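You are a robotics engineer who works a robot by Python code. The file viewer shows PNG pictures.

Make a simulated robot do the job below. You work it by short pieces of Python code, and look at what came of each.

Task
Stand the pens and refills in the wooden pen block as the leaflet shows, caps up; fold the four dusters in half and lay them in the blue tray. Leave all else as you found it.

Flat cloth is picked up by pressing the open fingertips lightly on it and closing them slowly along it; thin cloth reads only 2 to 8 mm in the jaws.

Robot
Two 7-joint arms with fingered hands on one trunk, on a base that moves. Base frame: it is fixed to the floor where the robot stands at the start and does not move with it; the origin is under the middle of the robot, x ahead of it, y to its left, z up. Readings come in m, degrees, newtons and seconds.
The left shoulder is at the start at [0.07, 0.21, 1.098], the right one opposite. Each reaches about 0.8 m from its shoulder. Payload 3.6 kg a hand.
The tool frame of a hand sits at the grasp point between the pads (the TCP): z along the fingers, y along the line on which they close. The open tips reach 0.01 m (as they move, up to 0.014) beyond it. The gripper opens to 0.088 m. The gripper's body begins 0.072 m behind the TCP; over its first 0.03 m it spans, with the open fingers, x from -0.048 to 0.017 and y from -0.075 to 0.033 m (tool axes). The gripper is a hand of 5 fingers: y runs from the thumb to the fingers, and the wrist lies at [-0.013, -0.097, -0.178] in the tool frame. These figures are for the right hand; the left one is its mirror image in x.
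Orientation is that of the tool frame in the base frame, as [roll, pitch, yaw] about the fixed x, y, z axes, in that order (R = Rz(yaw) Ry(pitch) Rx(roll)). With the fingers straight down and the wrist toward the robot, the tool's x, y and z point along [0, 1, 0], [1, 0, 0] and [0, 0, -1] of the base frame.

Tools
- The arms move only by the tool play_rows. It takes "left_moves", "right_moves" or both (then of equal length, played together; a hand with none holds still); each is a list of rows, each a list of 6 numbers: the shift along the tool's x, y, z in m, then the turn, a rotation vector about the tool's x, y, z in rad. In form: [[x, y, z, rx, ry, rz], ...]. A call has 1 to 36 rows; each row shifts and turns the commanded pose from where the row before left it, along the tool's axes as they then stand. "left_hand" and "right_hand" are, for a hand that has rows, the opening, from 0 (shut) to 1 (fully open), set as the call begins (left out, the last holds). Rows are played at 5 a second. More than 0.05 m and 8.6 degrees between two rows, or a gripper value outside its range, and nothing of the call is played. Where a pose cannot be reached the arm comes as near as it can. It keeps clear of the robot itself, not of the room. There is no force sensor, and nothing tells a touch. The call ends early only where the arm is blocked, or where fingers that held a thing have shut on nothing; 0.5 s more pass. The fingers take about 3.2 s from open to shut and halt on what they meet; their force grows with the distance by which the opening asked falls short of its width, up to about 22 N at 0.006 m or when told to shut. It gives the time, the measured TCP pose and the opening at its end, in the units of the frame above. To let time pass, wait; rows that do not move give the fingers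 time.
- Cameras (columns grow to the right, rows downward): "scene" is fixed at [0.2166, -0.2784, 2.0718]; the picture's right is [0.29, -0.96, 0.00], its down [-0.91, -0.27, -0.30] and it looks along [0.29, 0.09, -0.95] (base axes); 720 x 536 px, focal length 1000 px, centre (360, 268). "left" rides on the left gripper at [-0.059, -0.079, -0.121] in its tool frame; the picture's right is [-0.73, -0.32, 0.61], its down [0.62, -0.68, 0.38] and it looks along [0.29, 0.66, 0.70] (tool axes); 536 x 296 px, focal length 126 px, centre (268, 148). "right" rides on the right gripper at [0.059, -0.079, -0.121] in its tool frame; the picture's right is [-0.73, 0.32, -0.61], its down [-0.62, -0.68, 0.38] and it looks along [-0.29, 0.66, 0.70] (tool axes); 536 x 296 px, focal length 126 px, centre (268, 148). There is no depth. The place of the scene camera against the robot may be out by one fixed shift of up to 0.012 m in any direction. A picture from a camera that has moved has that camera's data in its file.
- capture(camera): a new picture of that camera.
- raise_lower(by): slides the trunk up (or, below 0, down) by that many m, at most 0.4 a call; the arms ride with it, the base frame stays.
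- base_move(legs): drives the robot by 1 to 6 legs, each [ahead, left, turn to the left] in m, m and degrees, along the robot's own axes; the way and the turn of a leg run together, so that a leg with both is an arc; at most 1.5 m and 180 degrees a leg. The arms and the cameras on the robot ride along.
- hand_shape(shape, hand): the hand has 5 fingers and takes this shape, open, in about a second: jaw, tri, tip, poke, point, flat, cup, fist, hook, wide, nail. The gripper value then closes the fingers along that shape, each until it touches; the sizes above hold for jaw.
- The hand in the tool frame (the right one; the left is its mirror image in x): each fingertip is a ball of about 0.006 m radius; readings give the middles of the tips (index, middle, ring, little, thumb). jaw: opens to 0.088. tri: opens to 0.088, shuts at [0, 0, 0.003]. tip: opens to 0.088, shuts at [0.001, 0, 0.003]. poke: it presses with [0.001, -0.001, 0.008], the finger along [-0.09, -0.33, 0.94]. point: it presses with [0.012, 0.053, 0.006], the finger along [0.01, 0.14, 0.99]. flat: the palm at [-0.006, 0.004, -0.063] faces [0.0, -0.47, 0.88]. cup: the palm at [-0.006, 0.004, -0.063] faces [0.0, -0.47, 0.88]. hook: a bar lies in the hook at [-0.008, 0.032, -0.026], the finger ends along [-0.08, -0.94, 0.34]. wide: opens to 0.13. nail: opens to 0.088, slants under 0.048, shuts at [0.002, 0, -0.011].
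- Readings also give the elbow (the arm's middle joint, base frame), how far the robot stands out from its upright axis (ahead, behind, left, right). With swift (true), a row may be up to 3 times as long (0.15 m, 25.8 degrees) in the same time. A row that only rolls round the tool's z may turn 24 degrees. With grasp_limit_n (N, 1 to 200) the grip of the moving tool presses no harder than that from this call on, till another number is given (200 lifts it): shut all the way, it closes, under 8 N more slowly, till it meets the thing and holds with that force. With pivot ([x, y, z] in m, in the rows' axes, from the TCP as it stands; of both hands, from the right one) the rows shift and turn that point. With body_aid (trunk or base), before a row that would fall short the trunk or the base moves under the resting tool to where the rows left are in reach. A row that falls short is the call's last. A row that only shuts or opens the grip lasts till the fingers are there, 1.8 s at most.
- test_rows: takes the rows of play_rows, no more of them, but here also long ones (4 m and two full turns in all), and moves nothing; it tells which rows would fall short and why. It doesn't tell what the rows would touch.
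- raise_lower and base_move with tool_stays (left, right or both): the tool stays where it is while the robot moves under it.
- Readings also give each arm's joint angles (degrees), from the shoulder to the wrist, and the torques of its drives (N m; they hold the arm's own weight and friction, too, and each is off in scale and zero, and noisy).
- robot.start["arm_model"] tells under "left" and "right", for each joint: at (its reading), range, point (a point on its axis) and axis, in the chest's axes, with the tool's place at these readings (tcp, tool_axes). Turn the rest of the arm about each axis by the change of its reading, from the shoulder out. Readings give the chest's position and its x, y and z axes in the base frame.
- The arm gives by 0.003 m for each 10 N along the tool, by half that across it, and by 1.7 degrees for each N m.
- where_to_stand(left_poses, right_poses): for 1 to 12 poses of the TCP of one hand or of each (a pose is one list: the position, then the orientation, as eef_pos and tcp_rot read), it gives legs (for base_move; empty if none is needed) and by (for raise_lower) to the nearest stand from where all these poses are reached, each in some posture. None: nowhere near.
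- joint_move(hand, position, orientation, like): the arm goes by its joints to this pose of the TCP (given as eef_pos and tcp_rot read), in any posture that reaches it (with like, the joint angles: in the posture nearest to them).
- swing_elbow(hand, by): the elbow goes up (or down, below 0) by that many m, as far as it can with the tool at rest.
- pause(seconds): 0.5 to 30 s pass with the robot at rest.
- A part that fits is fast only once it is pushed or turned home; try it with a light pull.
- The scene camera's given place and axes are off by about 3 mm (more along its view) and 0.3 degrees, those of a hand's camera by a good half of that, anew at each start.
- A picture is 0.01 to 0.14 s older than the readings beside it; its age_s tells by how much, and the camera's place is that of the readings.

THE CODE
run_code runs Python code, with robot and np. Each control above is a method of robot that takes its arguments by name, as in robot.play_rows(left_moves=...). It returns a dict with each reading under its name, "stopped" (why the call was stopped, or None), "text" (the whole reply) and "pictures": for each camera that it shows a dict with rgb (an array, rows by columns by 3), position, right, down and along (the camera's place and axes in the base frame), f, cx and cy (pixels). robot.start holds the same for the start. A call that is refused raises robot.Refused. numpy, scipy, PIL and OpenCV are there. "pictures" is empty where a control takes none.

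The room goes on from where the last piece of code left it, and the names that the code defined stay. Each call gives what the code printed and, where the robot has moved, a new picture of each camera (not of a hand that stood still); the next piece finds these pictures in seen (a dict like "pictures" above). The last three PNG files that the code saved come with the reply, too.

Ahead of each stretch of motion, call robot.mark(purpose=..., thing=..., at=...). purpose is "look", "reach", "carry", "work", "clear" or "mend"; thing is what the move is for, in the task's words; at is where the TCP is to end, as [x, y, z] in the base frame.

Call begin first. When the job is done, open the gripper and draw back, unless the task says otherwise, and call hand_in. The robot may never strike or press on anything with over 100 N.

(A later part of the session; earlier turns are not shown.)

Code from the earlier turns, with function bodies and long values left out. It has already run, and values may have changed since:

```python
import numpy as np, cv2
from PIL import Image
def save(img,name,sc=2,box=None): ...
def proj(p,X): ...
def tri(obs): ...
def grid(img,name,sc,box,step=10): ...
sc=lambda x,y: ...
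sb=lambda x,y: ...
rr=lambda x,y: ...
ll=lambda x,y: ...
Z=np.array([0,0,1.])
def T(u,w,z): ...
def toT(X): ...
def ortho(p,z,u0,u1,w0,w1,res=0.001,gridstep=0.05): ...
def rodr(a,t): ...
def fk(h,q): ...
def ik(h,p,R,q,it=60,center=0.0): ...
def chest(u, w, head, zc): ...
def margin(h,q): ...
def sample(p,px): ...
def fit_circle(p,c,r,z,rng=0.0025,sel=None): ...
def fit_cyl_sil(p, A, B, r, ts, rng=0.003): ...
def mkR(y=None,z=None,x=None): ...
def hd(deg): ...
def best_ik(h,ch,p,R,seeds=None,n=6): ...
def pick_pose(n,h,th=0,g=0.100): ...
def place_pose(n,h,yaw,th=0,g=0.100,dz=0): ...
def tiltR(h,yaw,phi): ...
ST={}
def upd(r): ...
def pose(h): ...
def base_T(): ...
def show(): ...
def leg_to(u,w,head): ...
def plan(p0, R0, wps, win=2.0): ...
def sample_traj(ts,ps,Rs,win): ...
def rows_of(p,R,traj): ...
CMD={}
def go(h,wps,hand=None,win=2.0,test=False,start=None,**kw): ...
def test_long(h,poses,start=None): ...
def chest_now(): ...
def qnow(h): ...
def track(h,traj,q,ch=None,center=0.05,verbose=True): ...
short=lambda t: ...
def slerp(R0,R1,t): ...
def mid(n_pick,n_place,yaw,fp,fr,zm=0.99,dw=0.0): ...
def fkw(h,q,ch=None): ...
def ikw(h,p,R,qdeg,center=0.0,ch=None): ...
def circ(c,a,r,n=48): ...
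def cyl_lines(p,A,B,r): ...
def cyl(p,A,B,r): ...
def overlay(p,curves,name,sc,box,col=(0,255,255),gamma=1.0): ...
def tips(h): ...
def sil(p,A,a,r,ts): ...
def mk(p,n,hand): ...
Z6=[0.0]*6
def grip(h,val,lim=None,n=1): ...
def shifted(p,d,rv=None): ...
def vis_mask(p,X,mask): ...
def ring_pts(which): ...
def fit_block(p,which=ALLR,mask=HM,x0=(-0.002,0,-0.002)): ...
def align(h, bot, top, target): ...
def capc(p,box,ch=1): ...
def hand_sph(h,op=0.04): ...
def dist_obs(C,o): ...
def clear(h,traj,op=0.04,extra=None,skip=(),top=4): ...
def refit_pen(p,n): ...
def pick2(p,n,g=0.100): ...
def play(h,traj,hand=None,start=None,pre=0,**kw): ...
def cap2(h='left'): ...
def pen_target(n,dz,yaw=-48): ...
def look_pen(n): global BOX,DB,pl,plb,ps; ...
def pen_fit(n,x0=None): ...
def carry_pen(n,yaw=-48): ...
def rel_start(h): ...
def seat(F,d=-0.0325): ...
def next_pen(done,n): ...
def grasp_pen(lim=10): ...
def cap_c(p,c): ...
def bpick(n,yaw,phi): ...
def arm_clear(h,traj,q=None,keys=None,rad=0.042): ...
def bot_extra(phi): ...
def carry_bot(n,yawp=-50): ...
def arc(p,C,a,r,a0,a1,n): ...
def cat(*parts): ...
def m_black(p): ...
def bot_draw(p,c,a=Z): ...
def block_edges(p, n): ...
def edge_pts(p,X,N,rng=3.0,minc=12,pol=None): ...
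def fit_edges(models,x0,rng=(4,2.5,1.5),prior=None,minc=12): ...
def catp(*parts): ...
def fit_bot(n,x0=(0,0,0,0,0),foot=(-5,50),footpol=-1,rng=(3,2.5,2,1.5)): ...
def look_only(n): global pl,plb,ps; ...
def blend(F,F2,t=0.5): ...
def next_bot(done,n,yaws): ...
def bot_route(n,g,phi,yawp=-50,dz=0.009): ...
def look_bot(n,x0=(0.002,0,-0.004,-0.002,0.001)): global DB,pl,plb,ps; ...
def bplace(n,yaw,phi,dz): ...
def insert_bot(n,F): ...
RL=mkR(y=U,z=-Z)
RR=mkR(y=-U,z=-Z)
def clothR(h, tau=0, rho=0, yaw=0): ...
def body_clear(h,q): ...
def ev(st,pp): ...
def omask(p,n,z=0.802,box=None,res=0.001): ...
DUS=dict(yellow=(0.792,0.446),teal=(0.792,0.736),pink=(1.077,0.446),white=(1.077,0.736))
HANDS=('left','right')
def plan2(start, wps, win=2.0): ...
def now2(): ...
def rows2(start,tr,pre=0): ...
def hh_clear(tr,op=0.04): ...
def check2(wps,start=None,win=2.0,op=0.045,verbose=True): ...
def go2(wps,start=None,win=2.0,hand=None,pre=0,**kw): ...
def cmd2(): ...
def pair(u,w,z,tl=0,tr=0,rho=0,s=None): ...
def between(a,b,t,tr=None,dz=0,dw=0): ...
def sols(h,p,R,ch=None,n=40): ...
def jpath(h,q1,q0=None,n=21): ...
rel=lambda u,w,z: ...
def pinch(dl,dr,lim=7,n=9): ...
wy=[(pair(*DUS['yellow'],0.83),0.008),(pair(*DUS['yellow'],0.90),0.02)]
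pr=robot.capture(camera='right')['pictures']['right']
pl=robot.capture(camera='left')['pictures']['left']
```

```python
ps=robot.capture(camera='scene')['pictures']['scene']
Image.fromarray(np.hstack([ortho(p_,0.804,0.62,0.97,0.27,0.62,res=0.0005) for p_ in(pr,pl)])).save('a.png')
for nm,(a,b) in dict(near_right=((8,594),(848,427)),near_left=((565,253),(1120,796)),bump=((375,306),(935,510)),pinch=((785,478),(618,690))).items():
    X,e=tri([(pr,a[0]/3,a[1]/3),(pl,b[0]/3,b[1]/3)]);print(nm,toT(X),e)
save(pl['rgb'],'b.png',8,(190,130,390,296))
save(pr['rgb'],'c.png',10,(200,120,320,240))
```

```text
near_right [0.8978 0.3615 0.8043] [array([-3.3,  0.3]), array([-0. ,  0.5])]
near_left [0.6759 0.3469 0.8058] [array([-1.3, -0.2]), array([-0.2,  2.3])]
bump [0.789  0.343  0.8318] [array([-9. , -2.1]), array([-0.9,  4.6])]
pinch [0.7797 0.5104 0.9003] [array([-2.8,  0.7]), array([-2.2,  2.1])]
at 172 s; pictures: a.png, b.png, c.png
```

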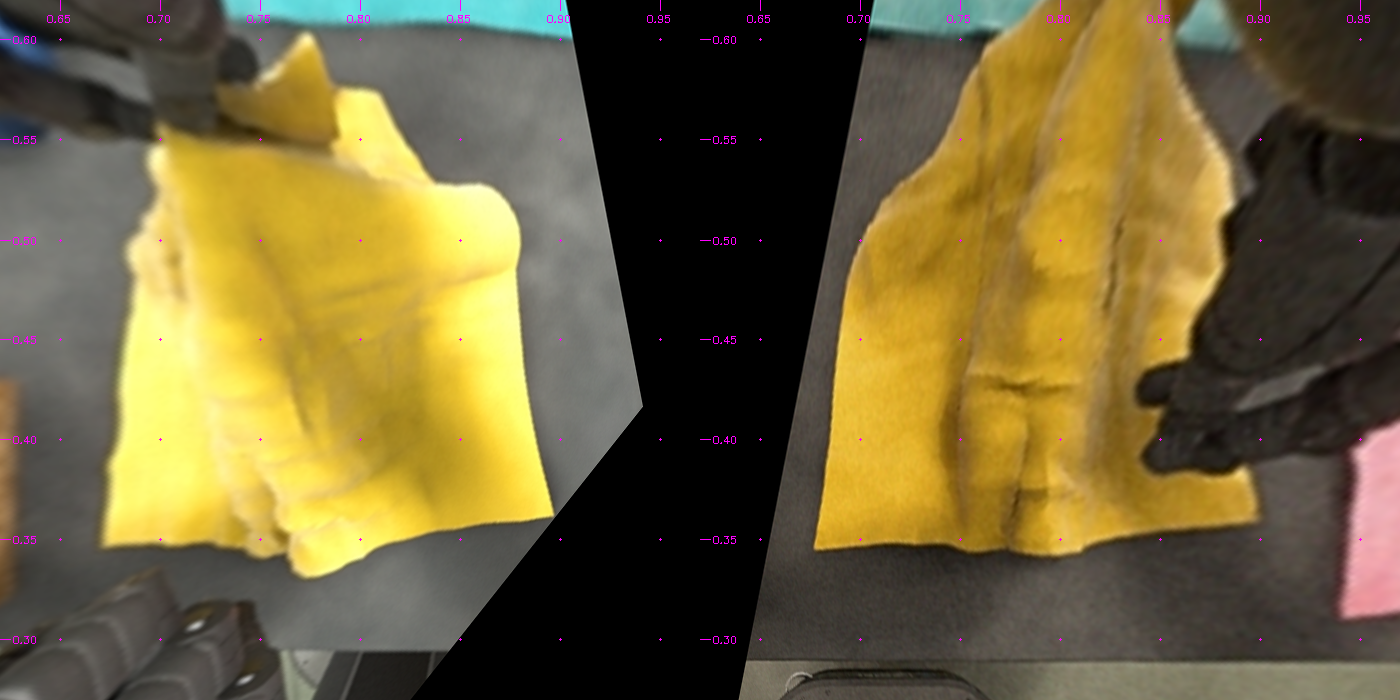

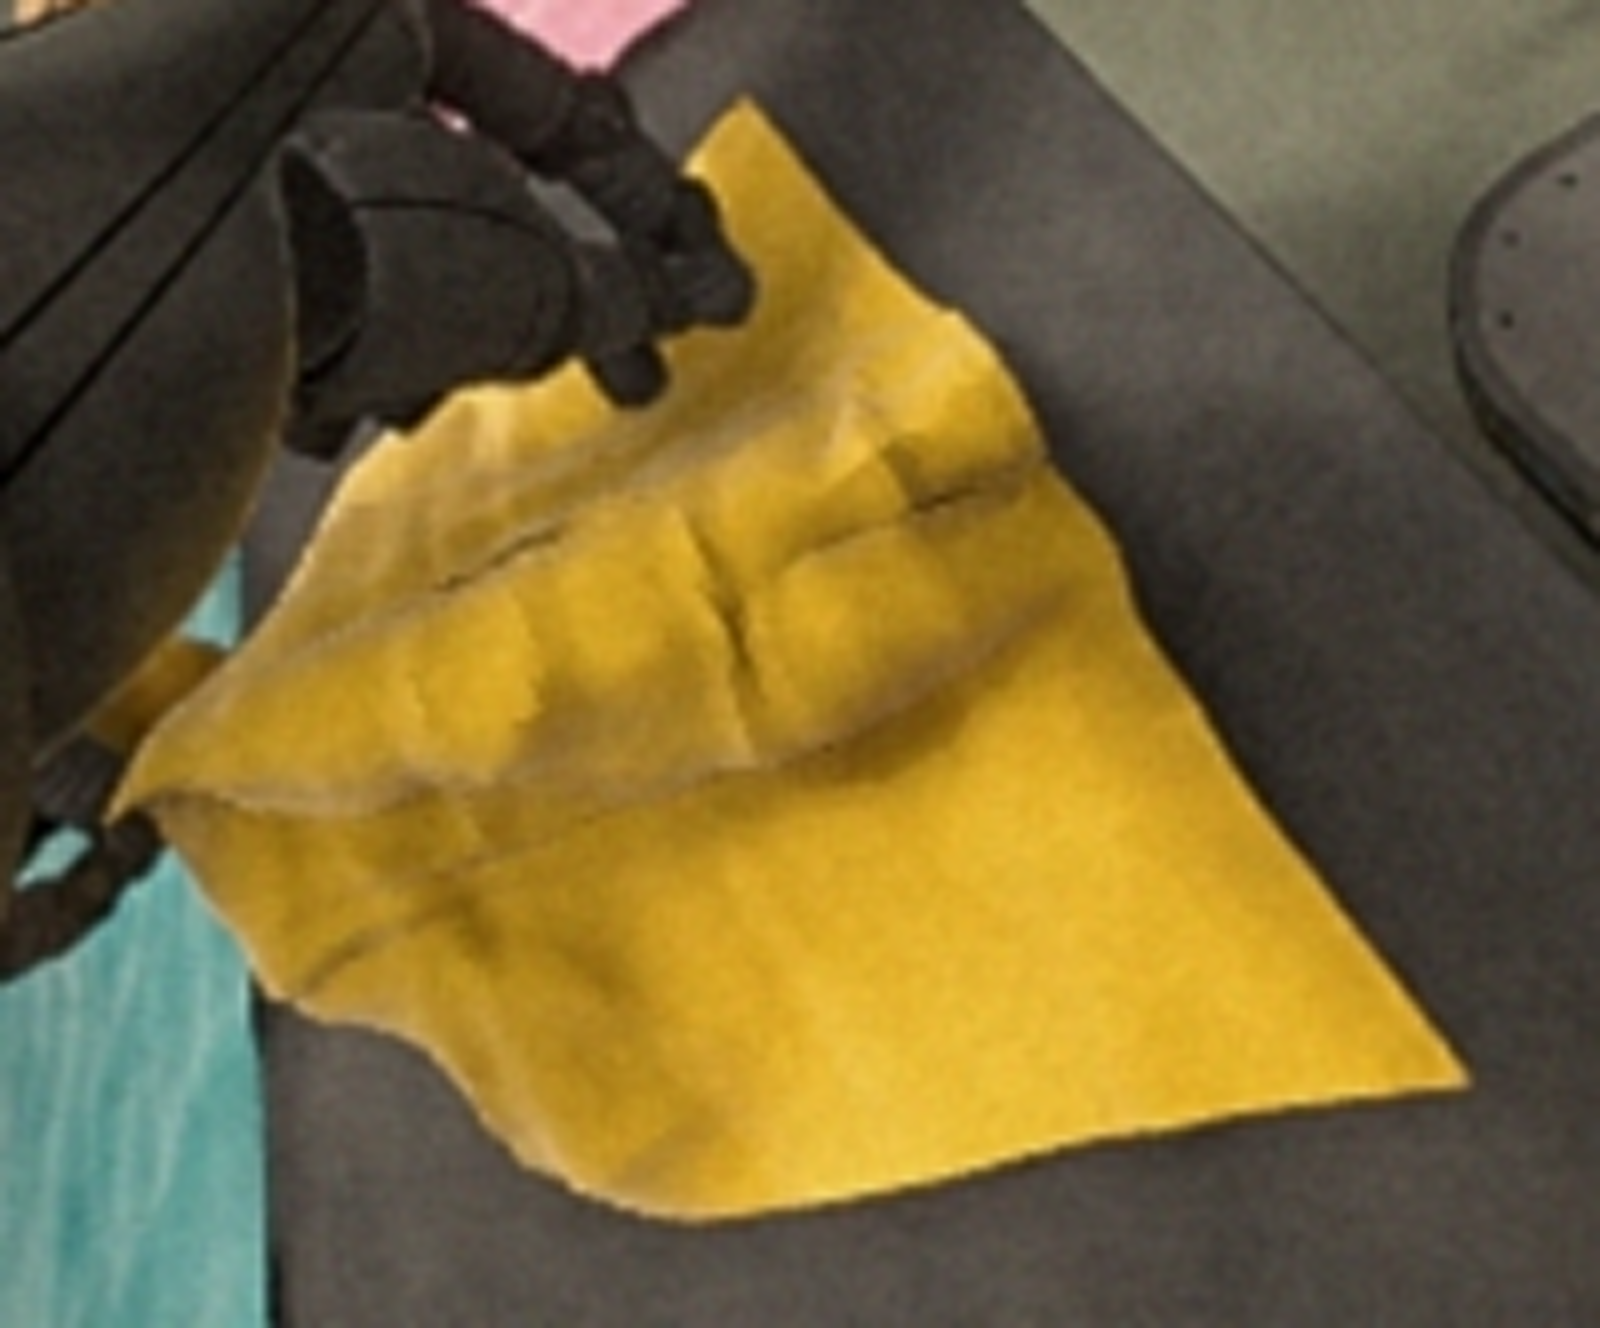

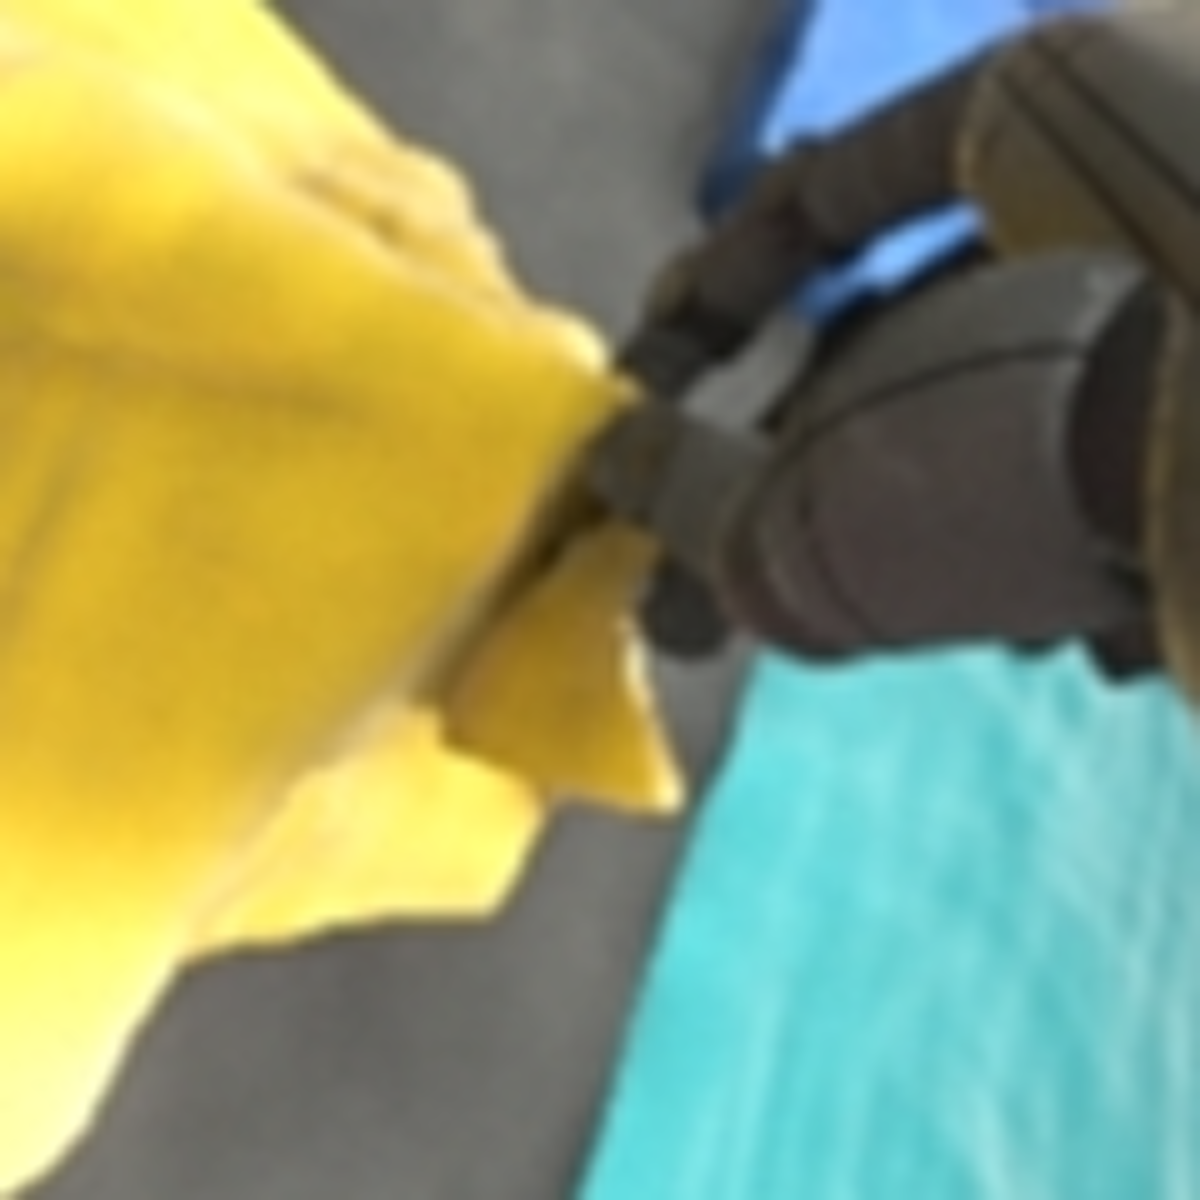

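```python
robot.mark(purpose='mend',thing='yellow duster',at=T(0.787,0.390,0.808).tolist())
upd(robot.hand_shape(shape='jaw',hand='left'));print(ST['left_fingertips'],ST['right_opening'])
go('left',[(T(0.787,0.390,0.825),RL,0.025),(T(0.787,0.390,0.8085),RL,0.006)],hand=0.074/0.088,win=1.5);print(ST['left_fingertips'],ST['left_joint torques'])
pr=robot.capture(camera='right')['pictures']['right'];pl=robot.capture(camera='left')['pictures']['left']
save(pr['rgb'],'a.png',5,(0,0,330,280));save(pl['rgb'],'b.png',7,(180,100,400,296))
```

```text
[[-0.0092, 0.0463, 0.0027], [0.0097, 0.0473, 0.0033], [0.0229, 0.0458, 0.0009], [0.0363, 0.0383, -0.0121], [0.0013, -0.0464, 0.0013]] 0.0041
8 rows; stopped None err mm [ 0.2 -0.1  1. ] deg 0.34 open 0.0736 q [36.8, 16.8, -72.0, 83.7, 62.0, -51.7, -37.6]
[[-0.0055, 0.0418, 0.0023], [0.009, 0.0422, 0.0032], [0.0236, 0.0432, 0.0005], [0.0363, 0.0437, -0.0127], [-0.0001, -0.0438, 0.0034]] [9.11, -0.92, 3.99, 3.85, 0.14, 0.31, -0.12]
at 175 s; pictures: scene, left, a.png, b.png
```

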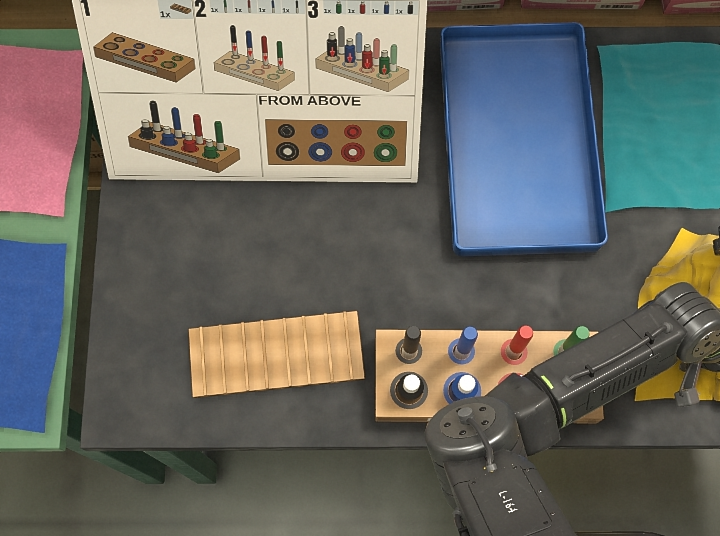

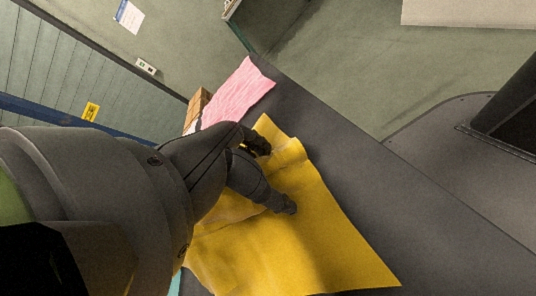

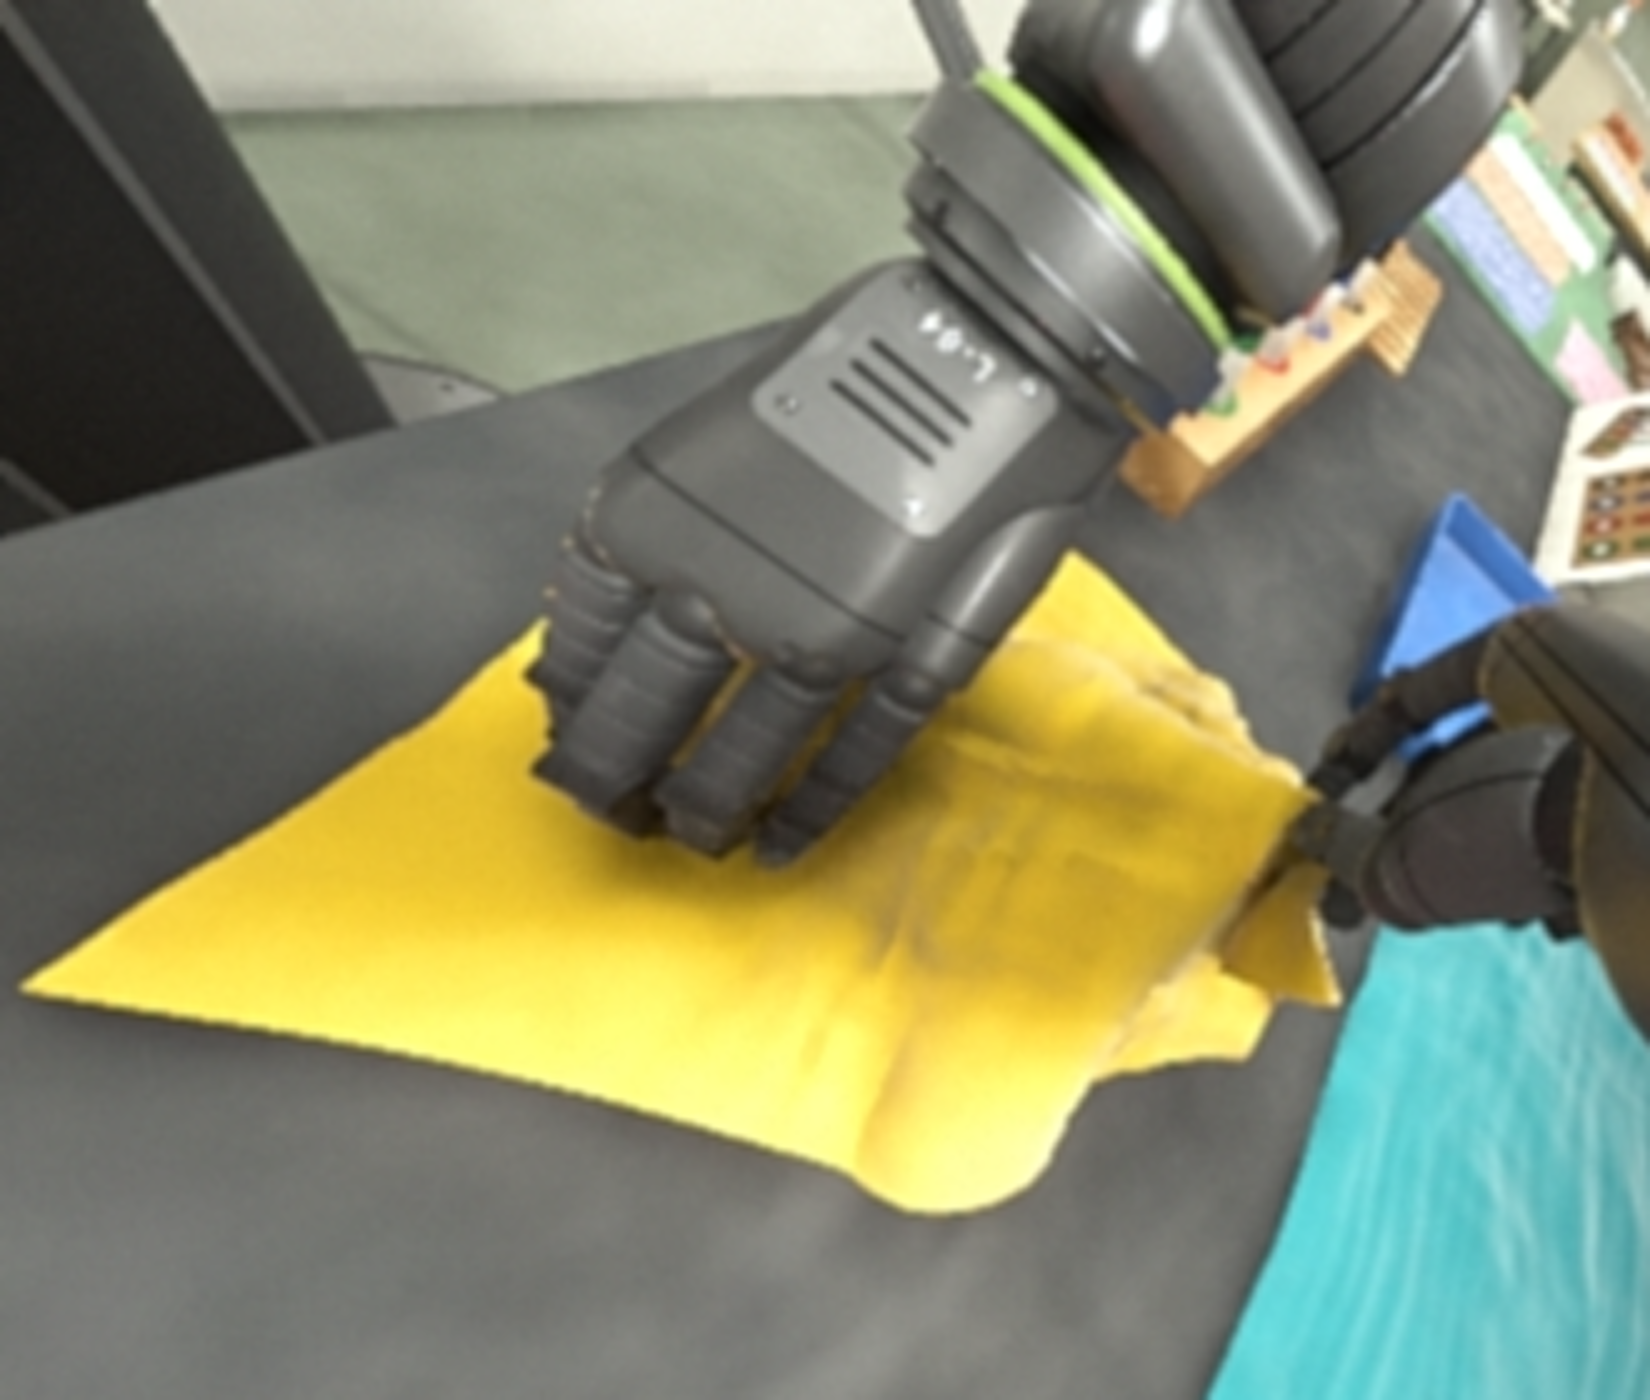

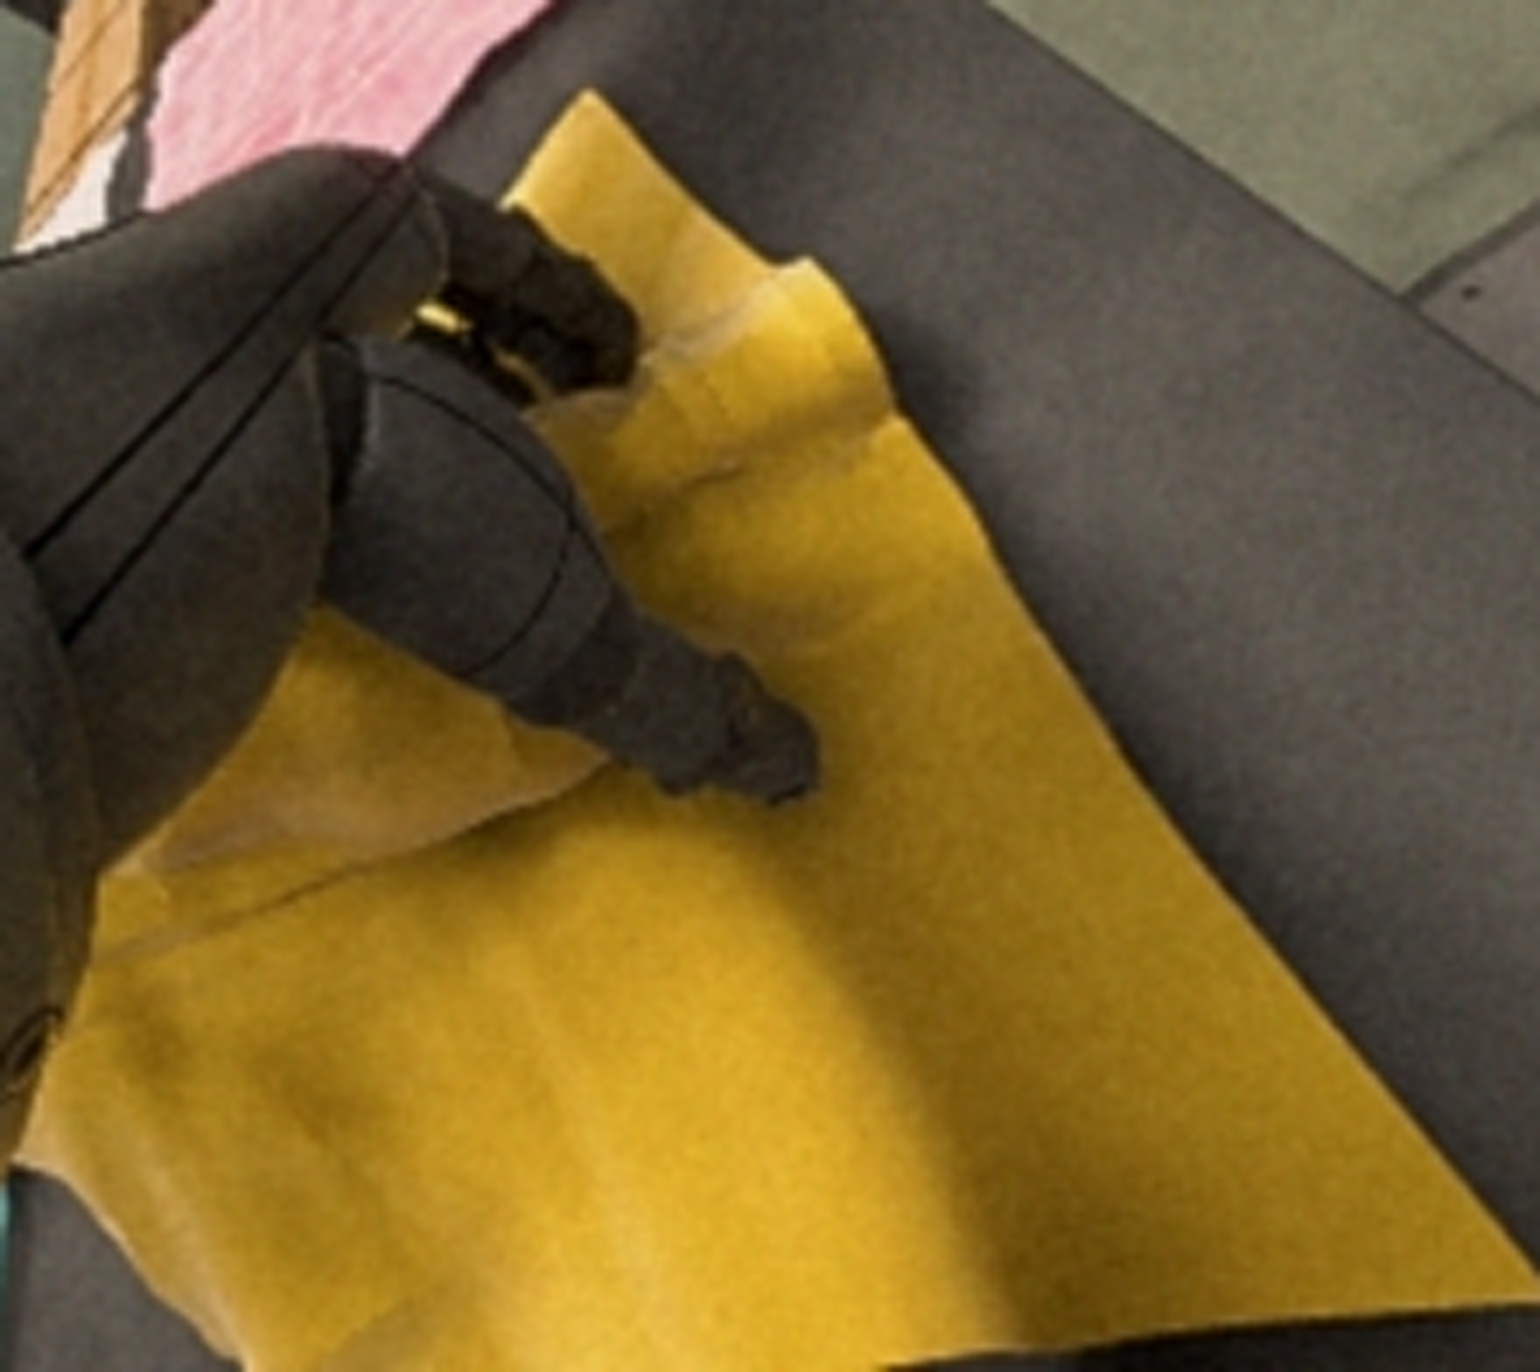

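```python
r=upd(robot.play_rows(left_moves=[Z6]*12,left_hand=0.0,grasp_limit_n=12));print(r['stopped'],ST['time_s'],toT(pose('left')[0]),ST['left_opening'],ST['left_fingertips'],ST['left_joint torques'],ST['right_opening'])
pr=robot.capture(camera='right')['pictures']['right'];pl=robot.capture(camera='left')['pictures']['left']
save(pr['rgb'],'a.png',5,(0,0,330,280));save(pl['rgb'],'b.png',7,(180,100,400,296))
```

```text
None 181.0 [0.7869 0.3894 0.8097] 0.0066 [[-0.0049, 0.0111, 0.0017], [0.0094, 0.004, 0.0035], [0.0224, 0.0031, 0.0006], [0.0359, 0.006, -0.0101], [-0.0021, -0.0026, -0.0006]] [9.61, -0.05, 4.08, 3.76, -0.13, 0.24, -0.1] 0.0041
at 181 s; pictures: scene, left, a.png, b.png
```

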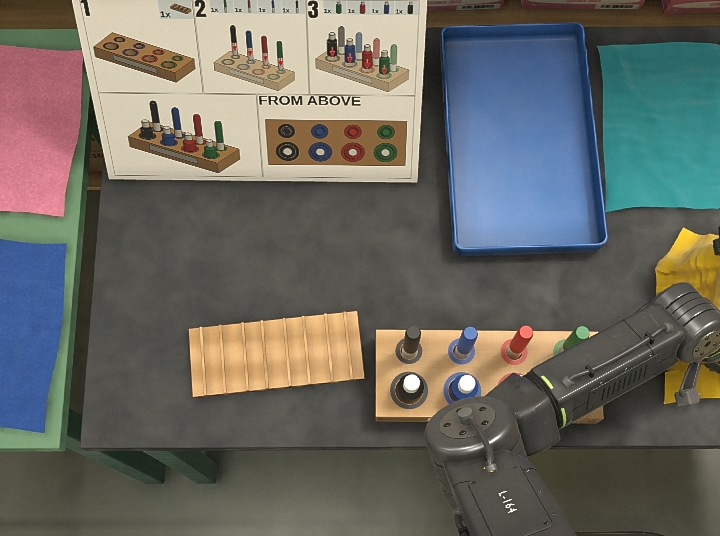

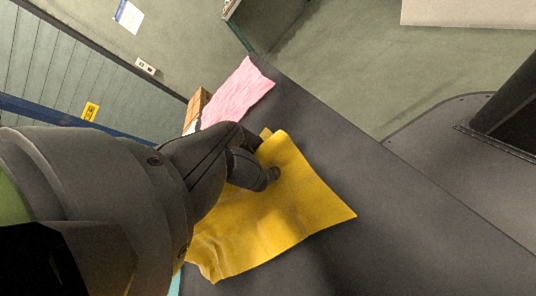

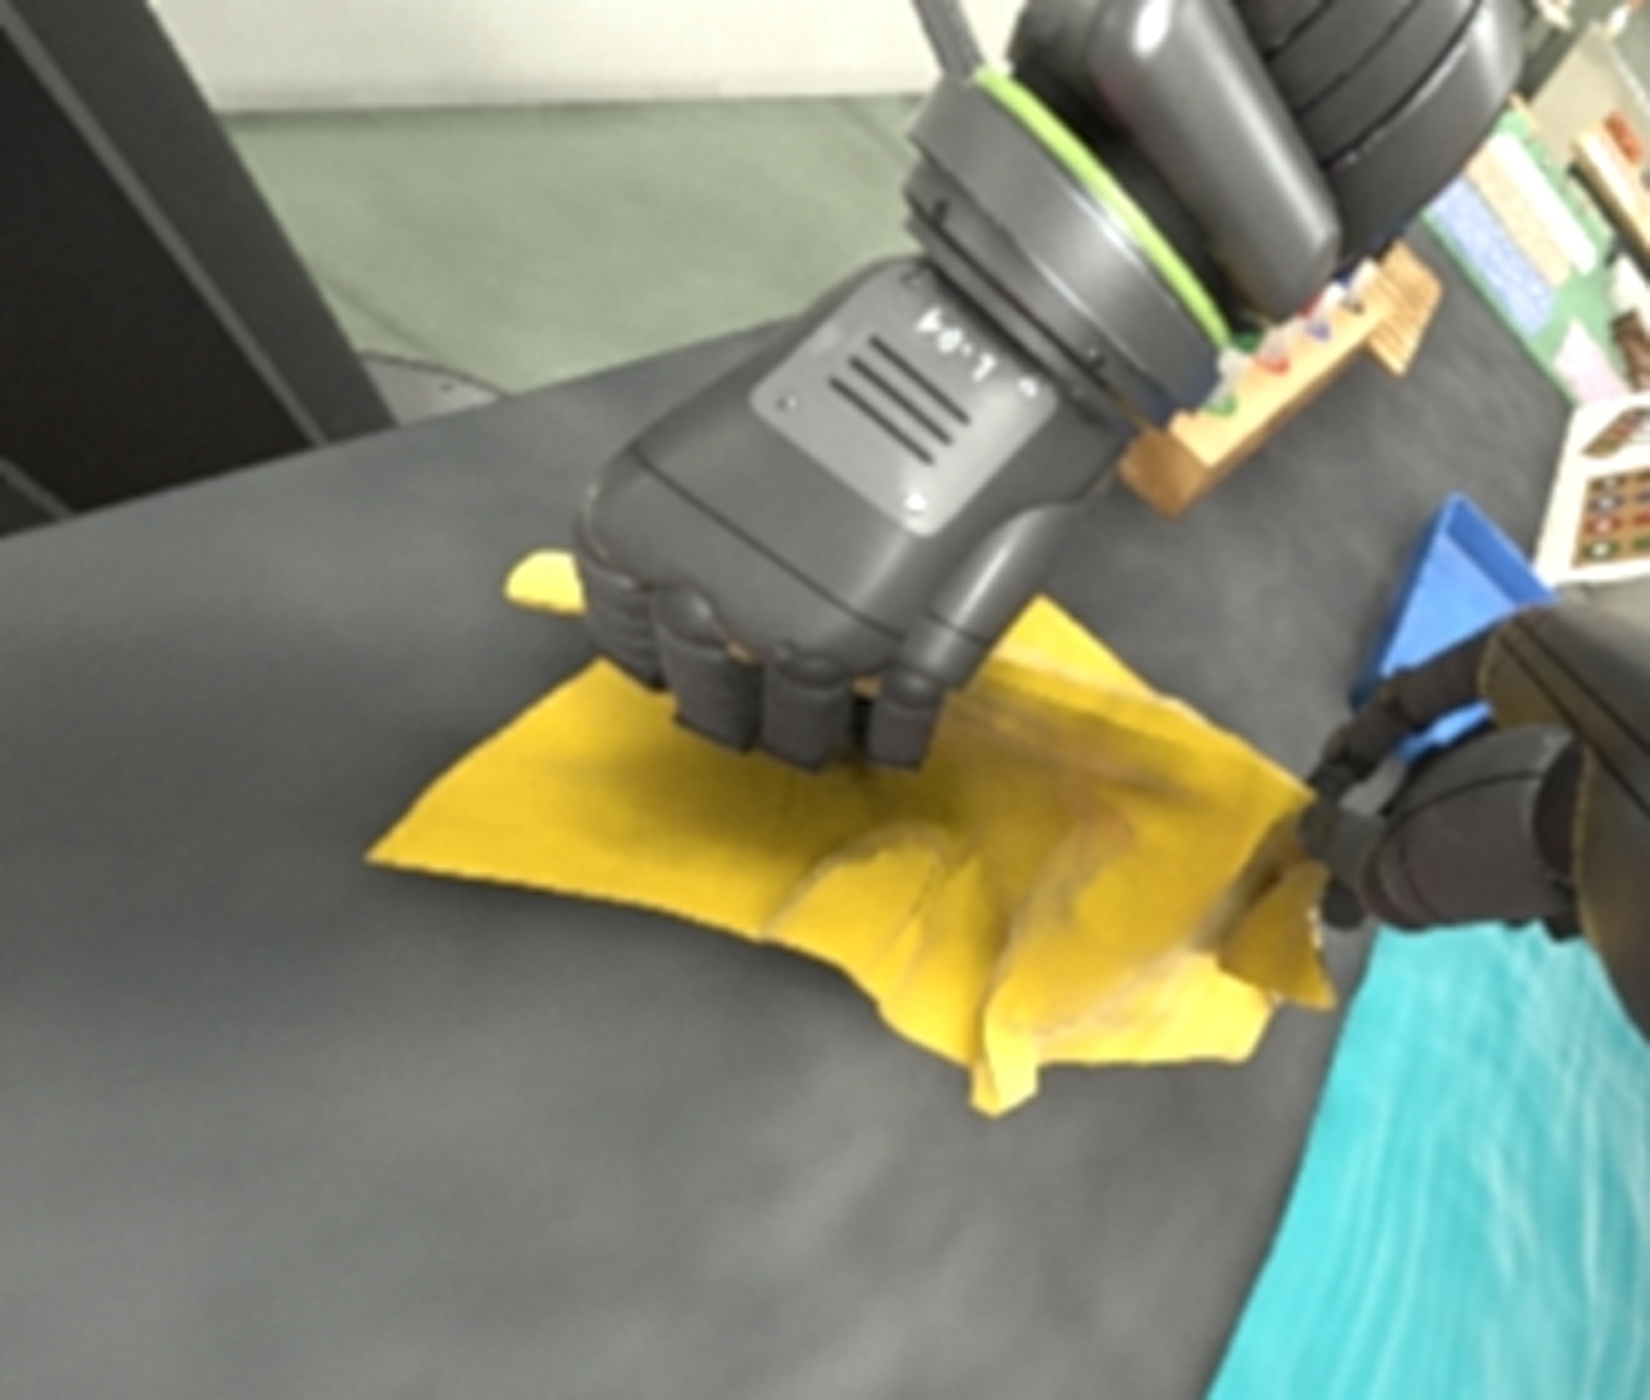

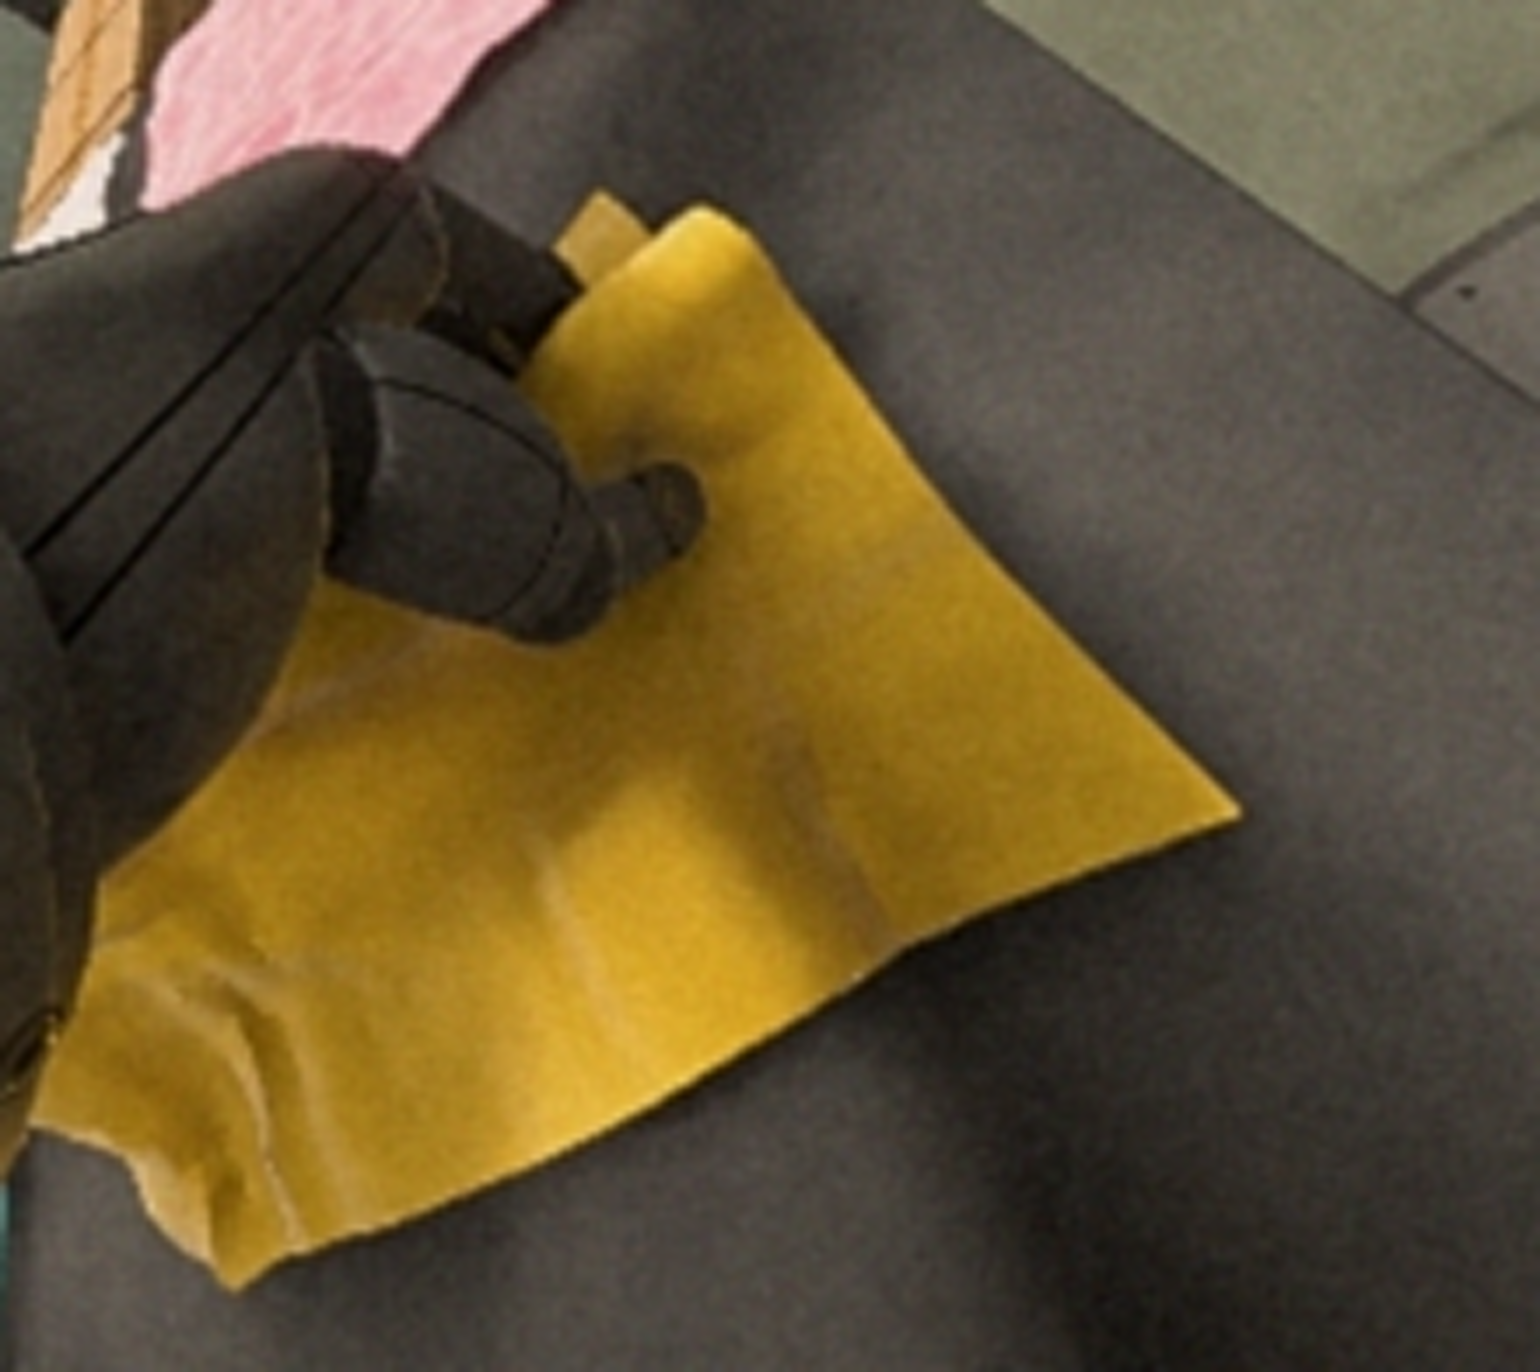

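```python
robot.mark(purpose='work',thing='yellow duster',at=T(0.79,0.385,0.93).tolist())
a={'left':(T(0.788,0.388,0.83),RL),'right':(T(0.79,0.527,0.905),RR)}
b={'left':(T(0.79,0.385,0.93),RL),'right':(T(0.79,0.540,0.97),RR)}
go2([(a,0.008),(b,0.02)],start=cmd2());print(ST['left_fingertips'],ST['right_fingertips'])
pr=robot.capture(camera='right')['pictures']['right'];pl=robot.capture(camera='left')['pictures']['left']
save(pr['rgb'],'a.png',5,(0,0,330,280));save(pl['rgb'],'b.png',7,(160,100,380,296))
```

```text
10 rows; stopped None t 183.5
    left [0.7898 0.385  0.9299] err [-0.2  0.  -0.1] 0.4 open 0.0062 q [44.7, 20.6, -68.7, 102.6, 62.4, -65.0, -22.0] tq [11.37, -1.02, 5.36, 4.54, 0.17, 0.44, -0.07]
    right [0.7902 0.54   0.9699] err [ 0.2 -0.  -0.1] 0.34 open 0.0041 q [84.9, 30.6, -107.0, 75.7, -55.0, 47.1, 117.3] tq [14.27, 0.97, 5.25, -0.15, 0.35, -0.13, -0.01]
[[-0.0049, 0.0111, 0.0017], [0.0094, 0.0026, 0.0024], [0.0224, 0.0031, 0.0006], [0.036, 0.0053, -0.0104], [-0.0017, -0.001, -0.001]] [[0.0074, 0.0155, 0.0019], [-0.0074, -0.0088, -0.0037], [-0.0218, -0.004, -0.0556], [-0.0311, -0.0043, -0.0587], [0.0046, 0.0066, -0.0023]]
at 184 s; pictures: scene, right, left, a.png, b.png
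```

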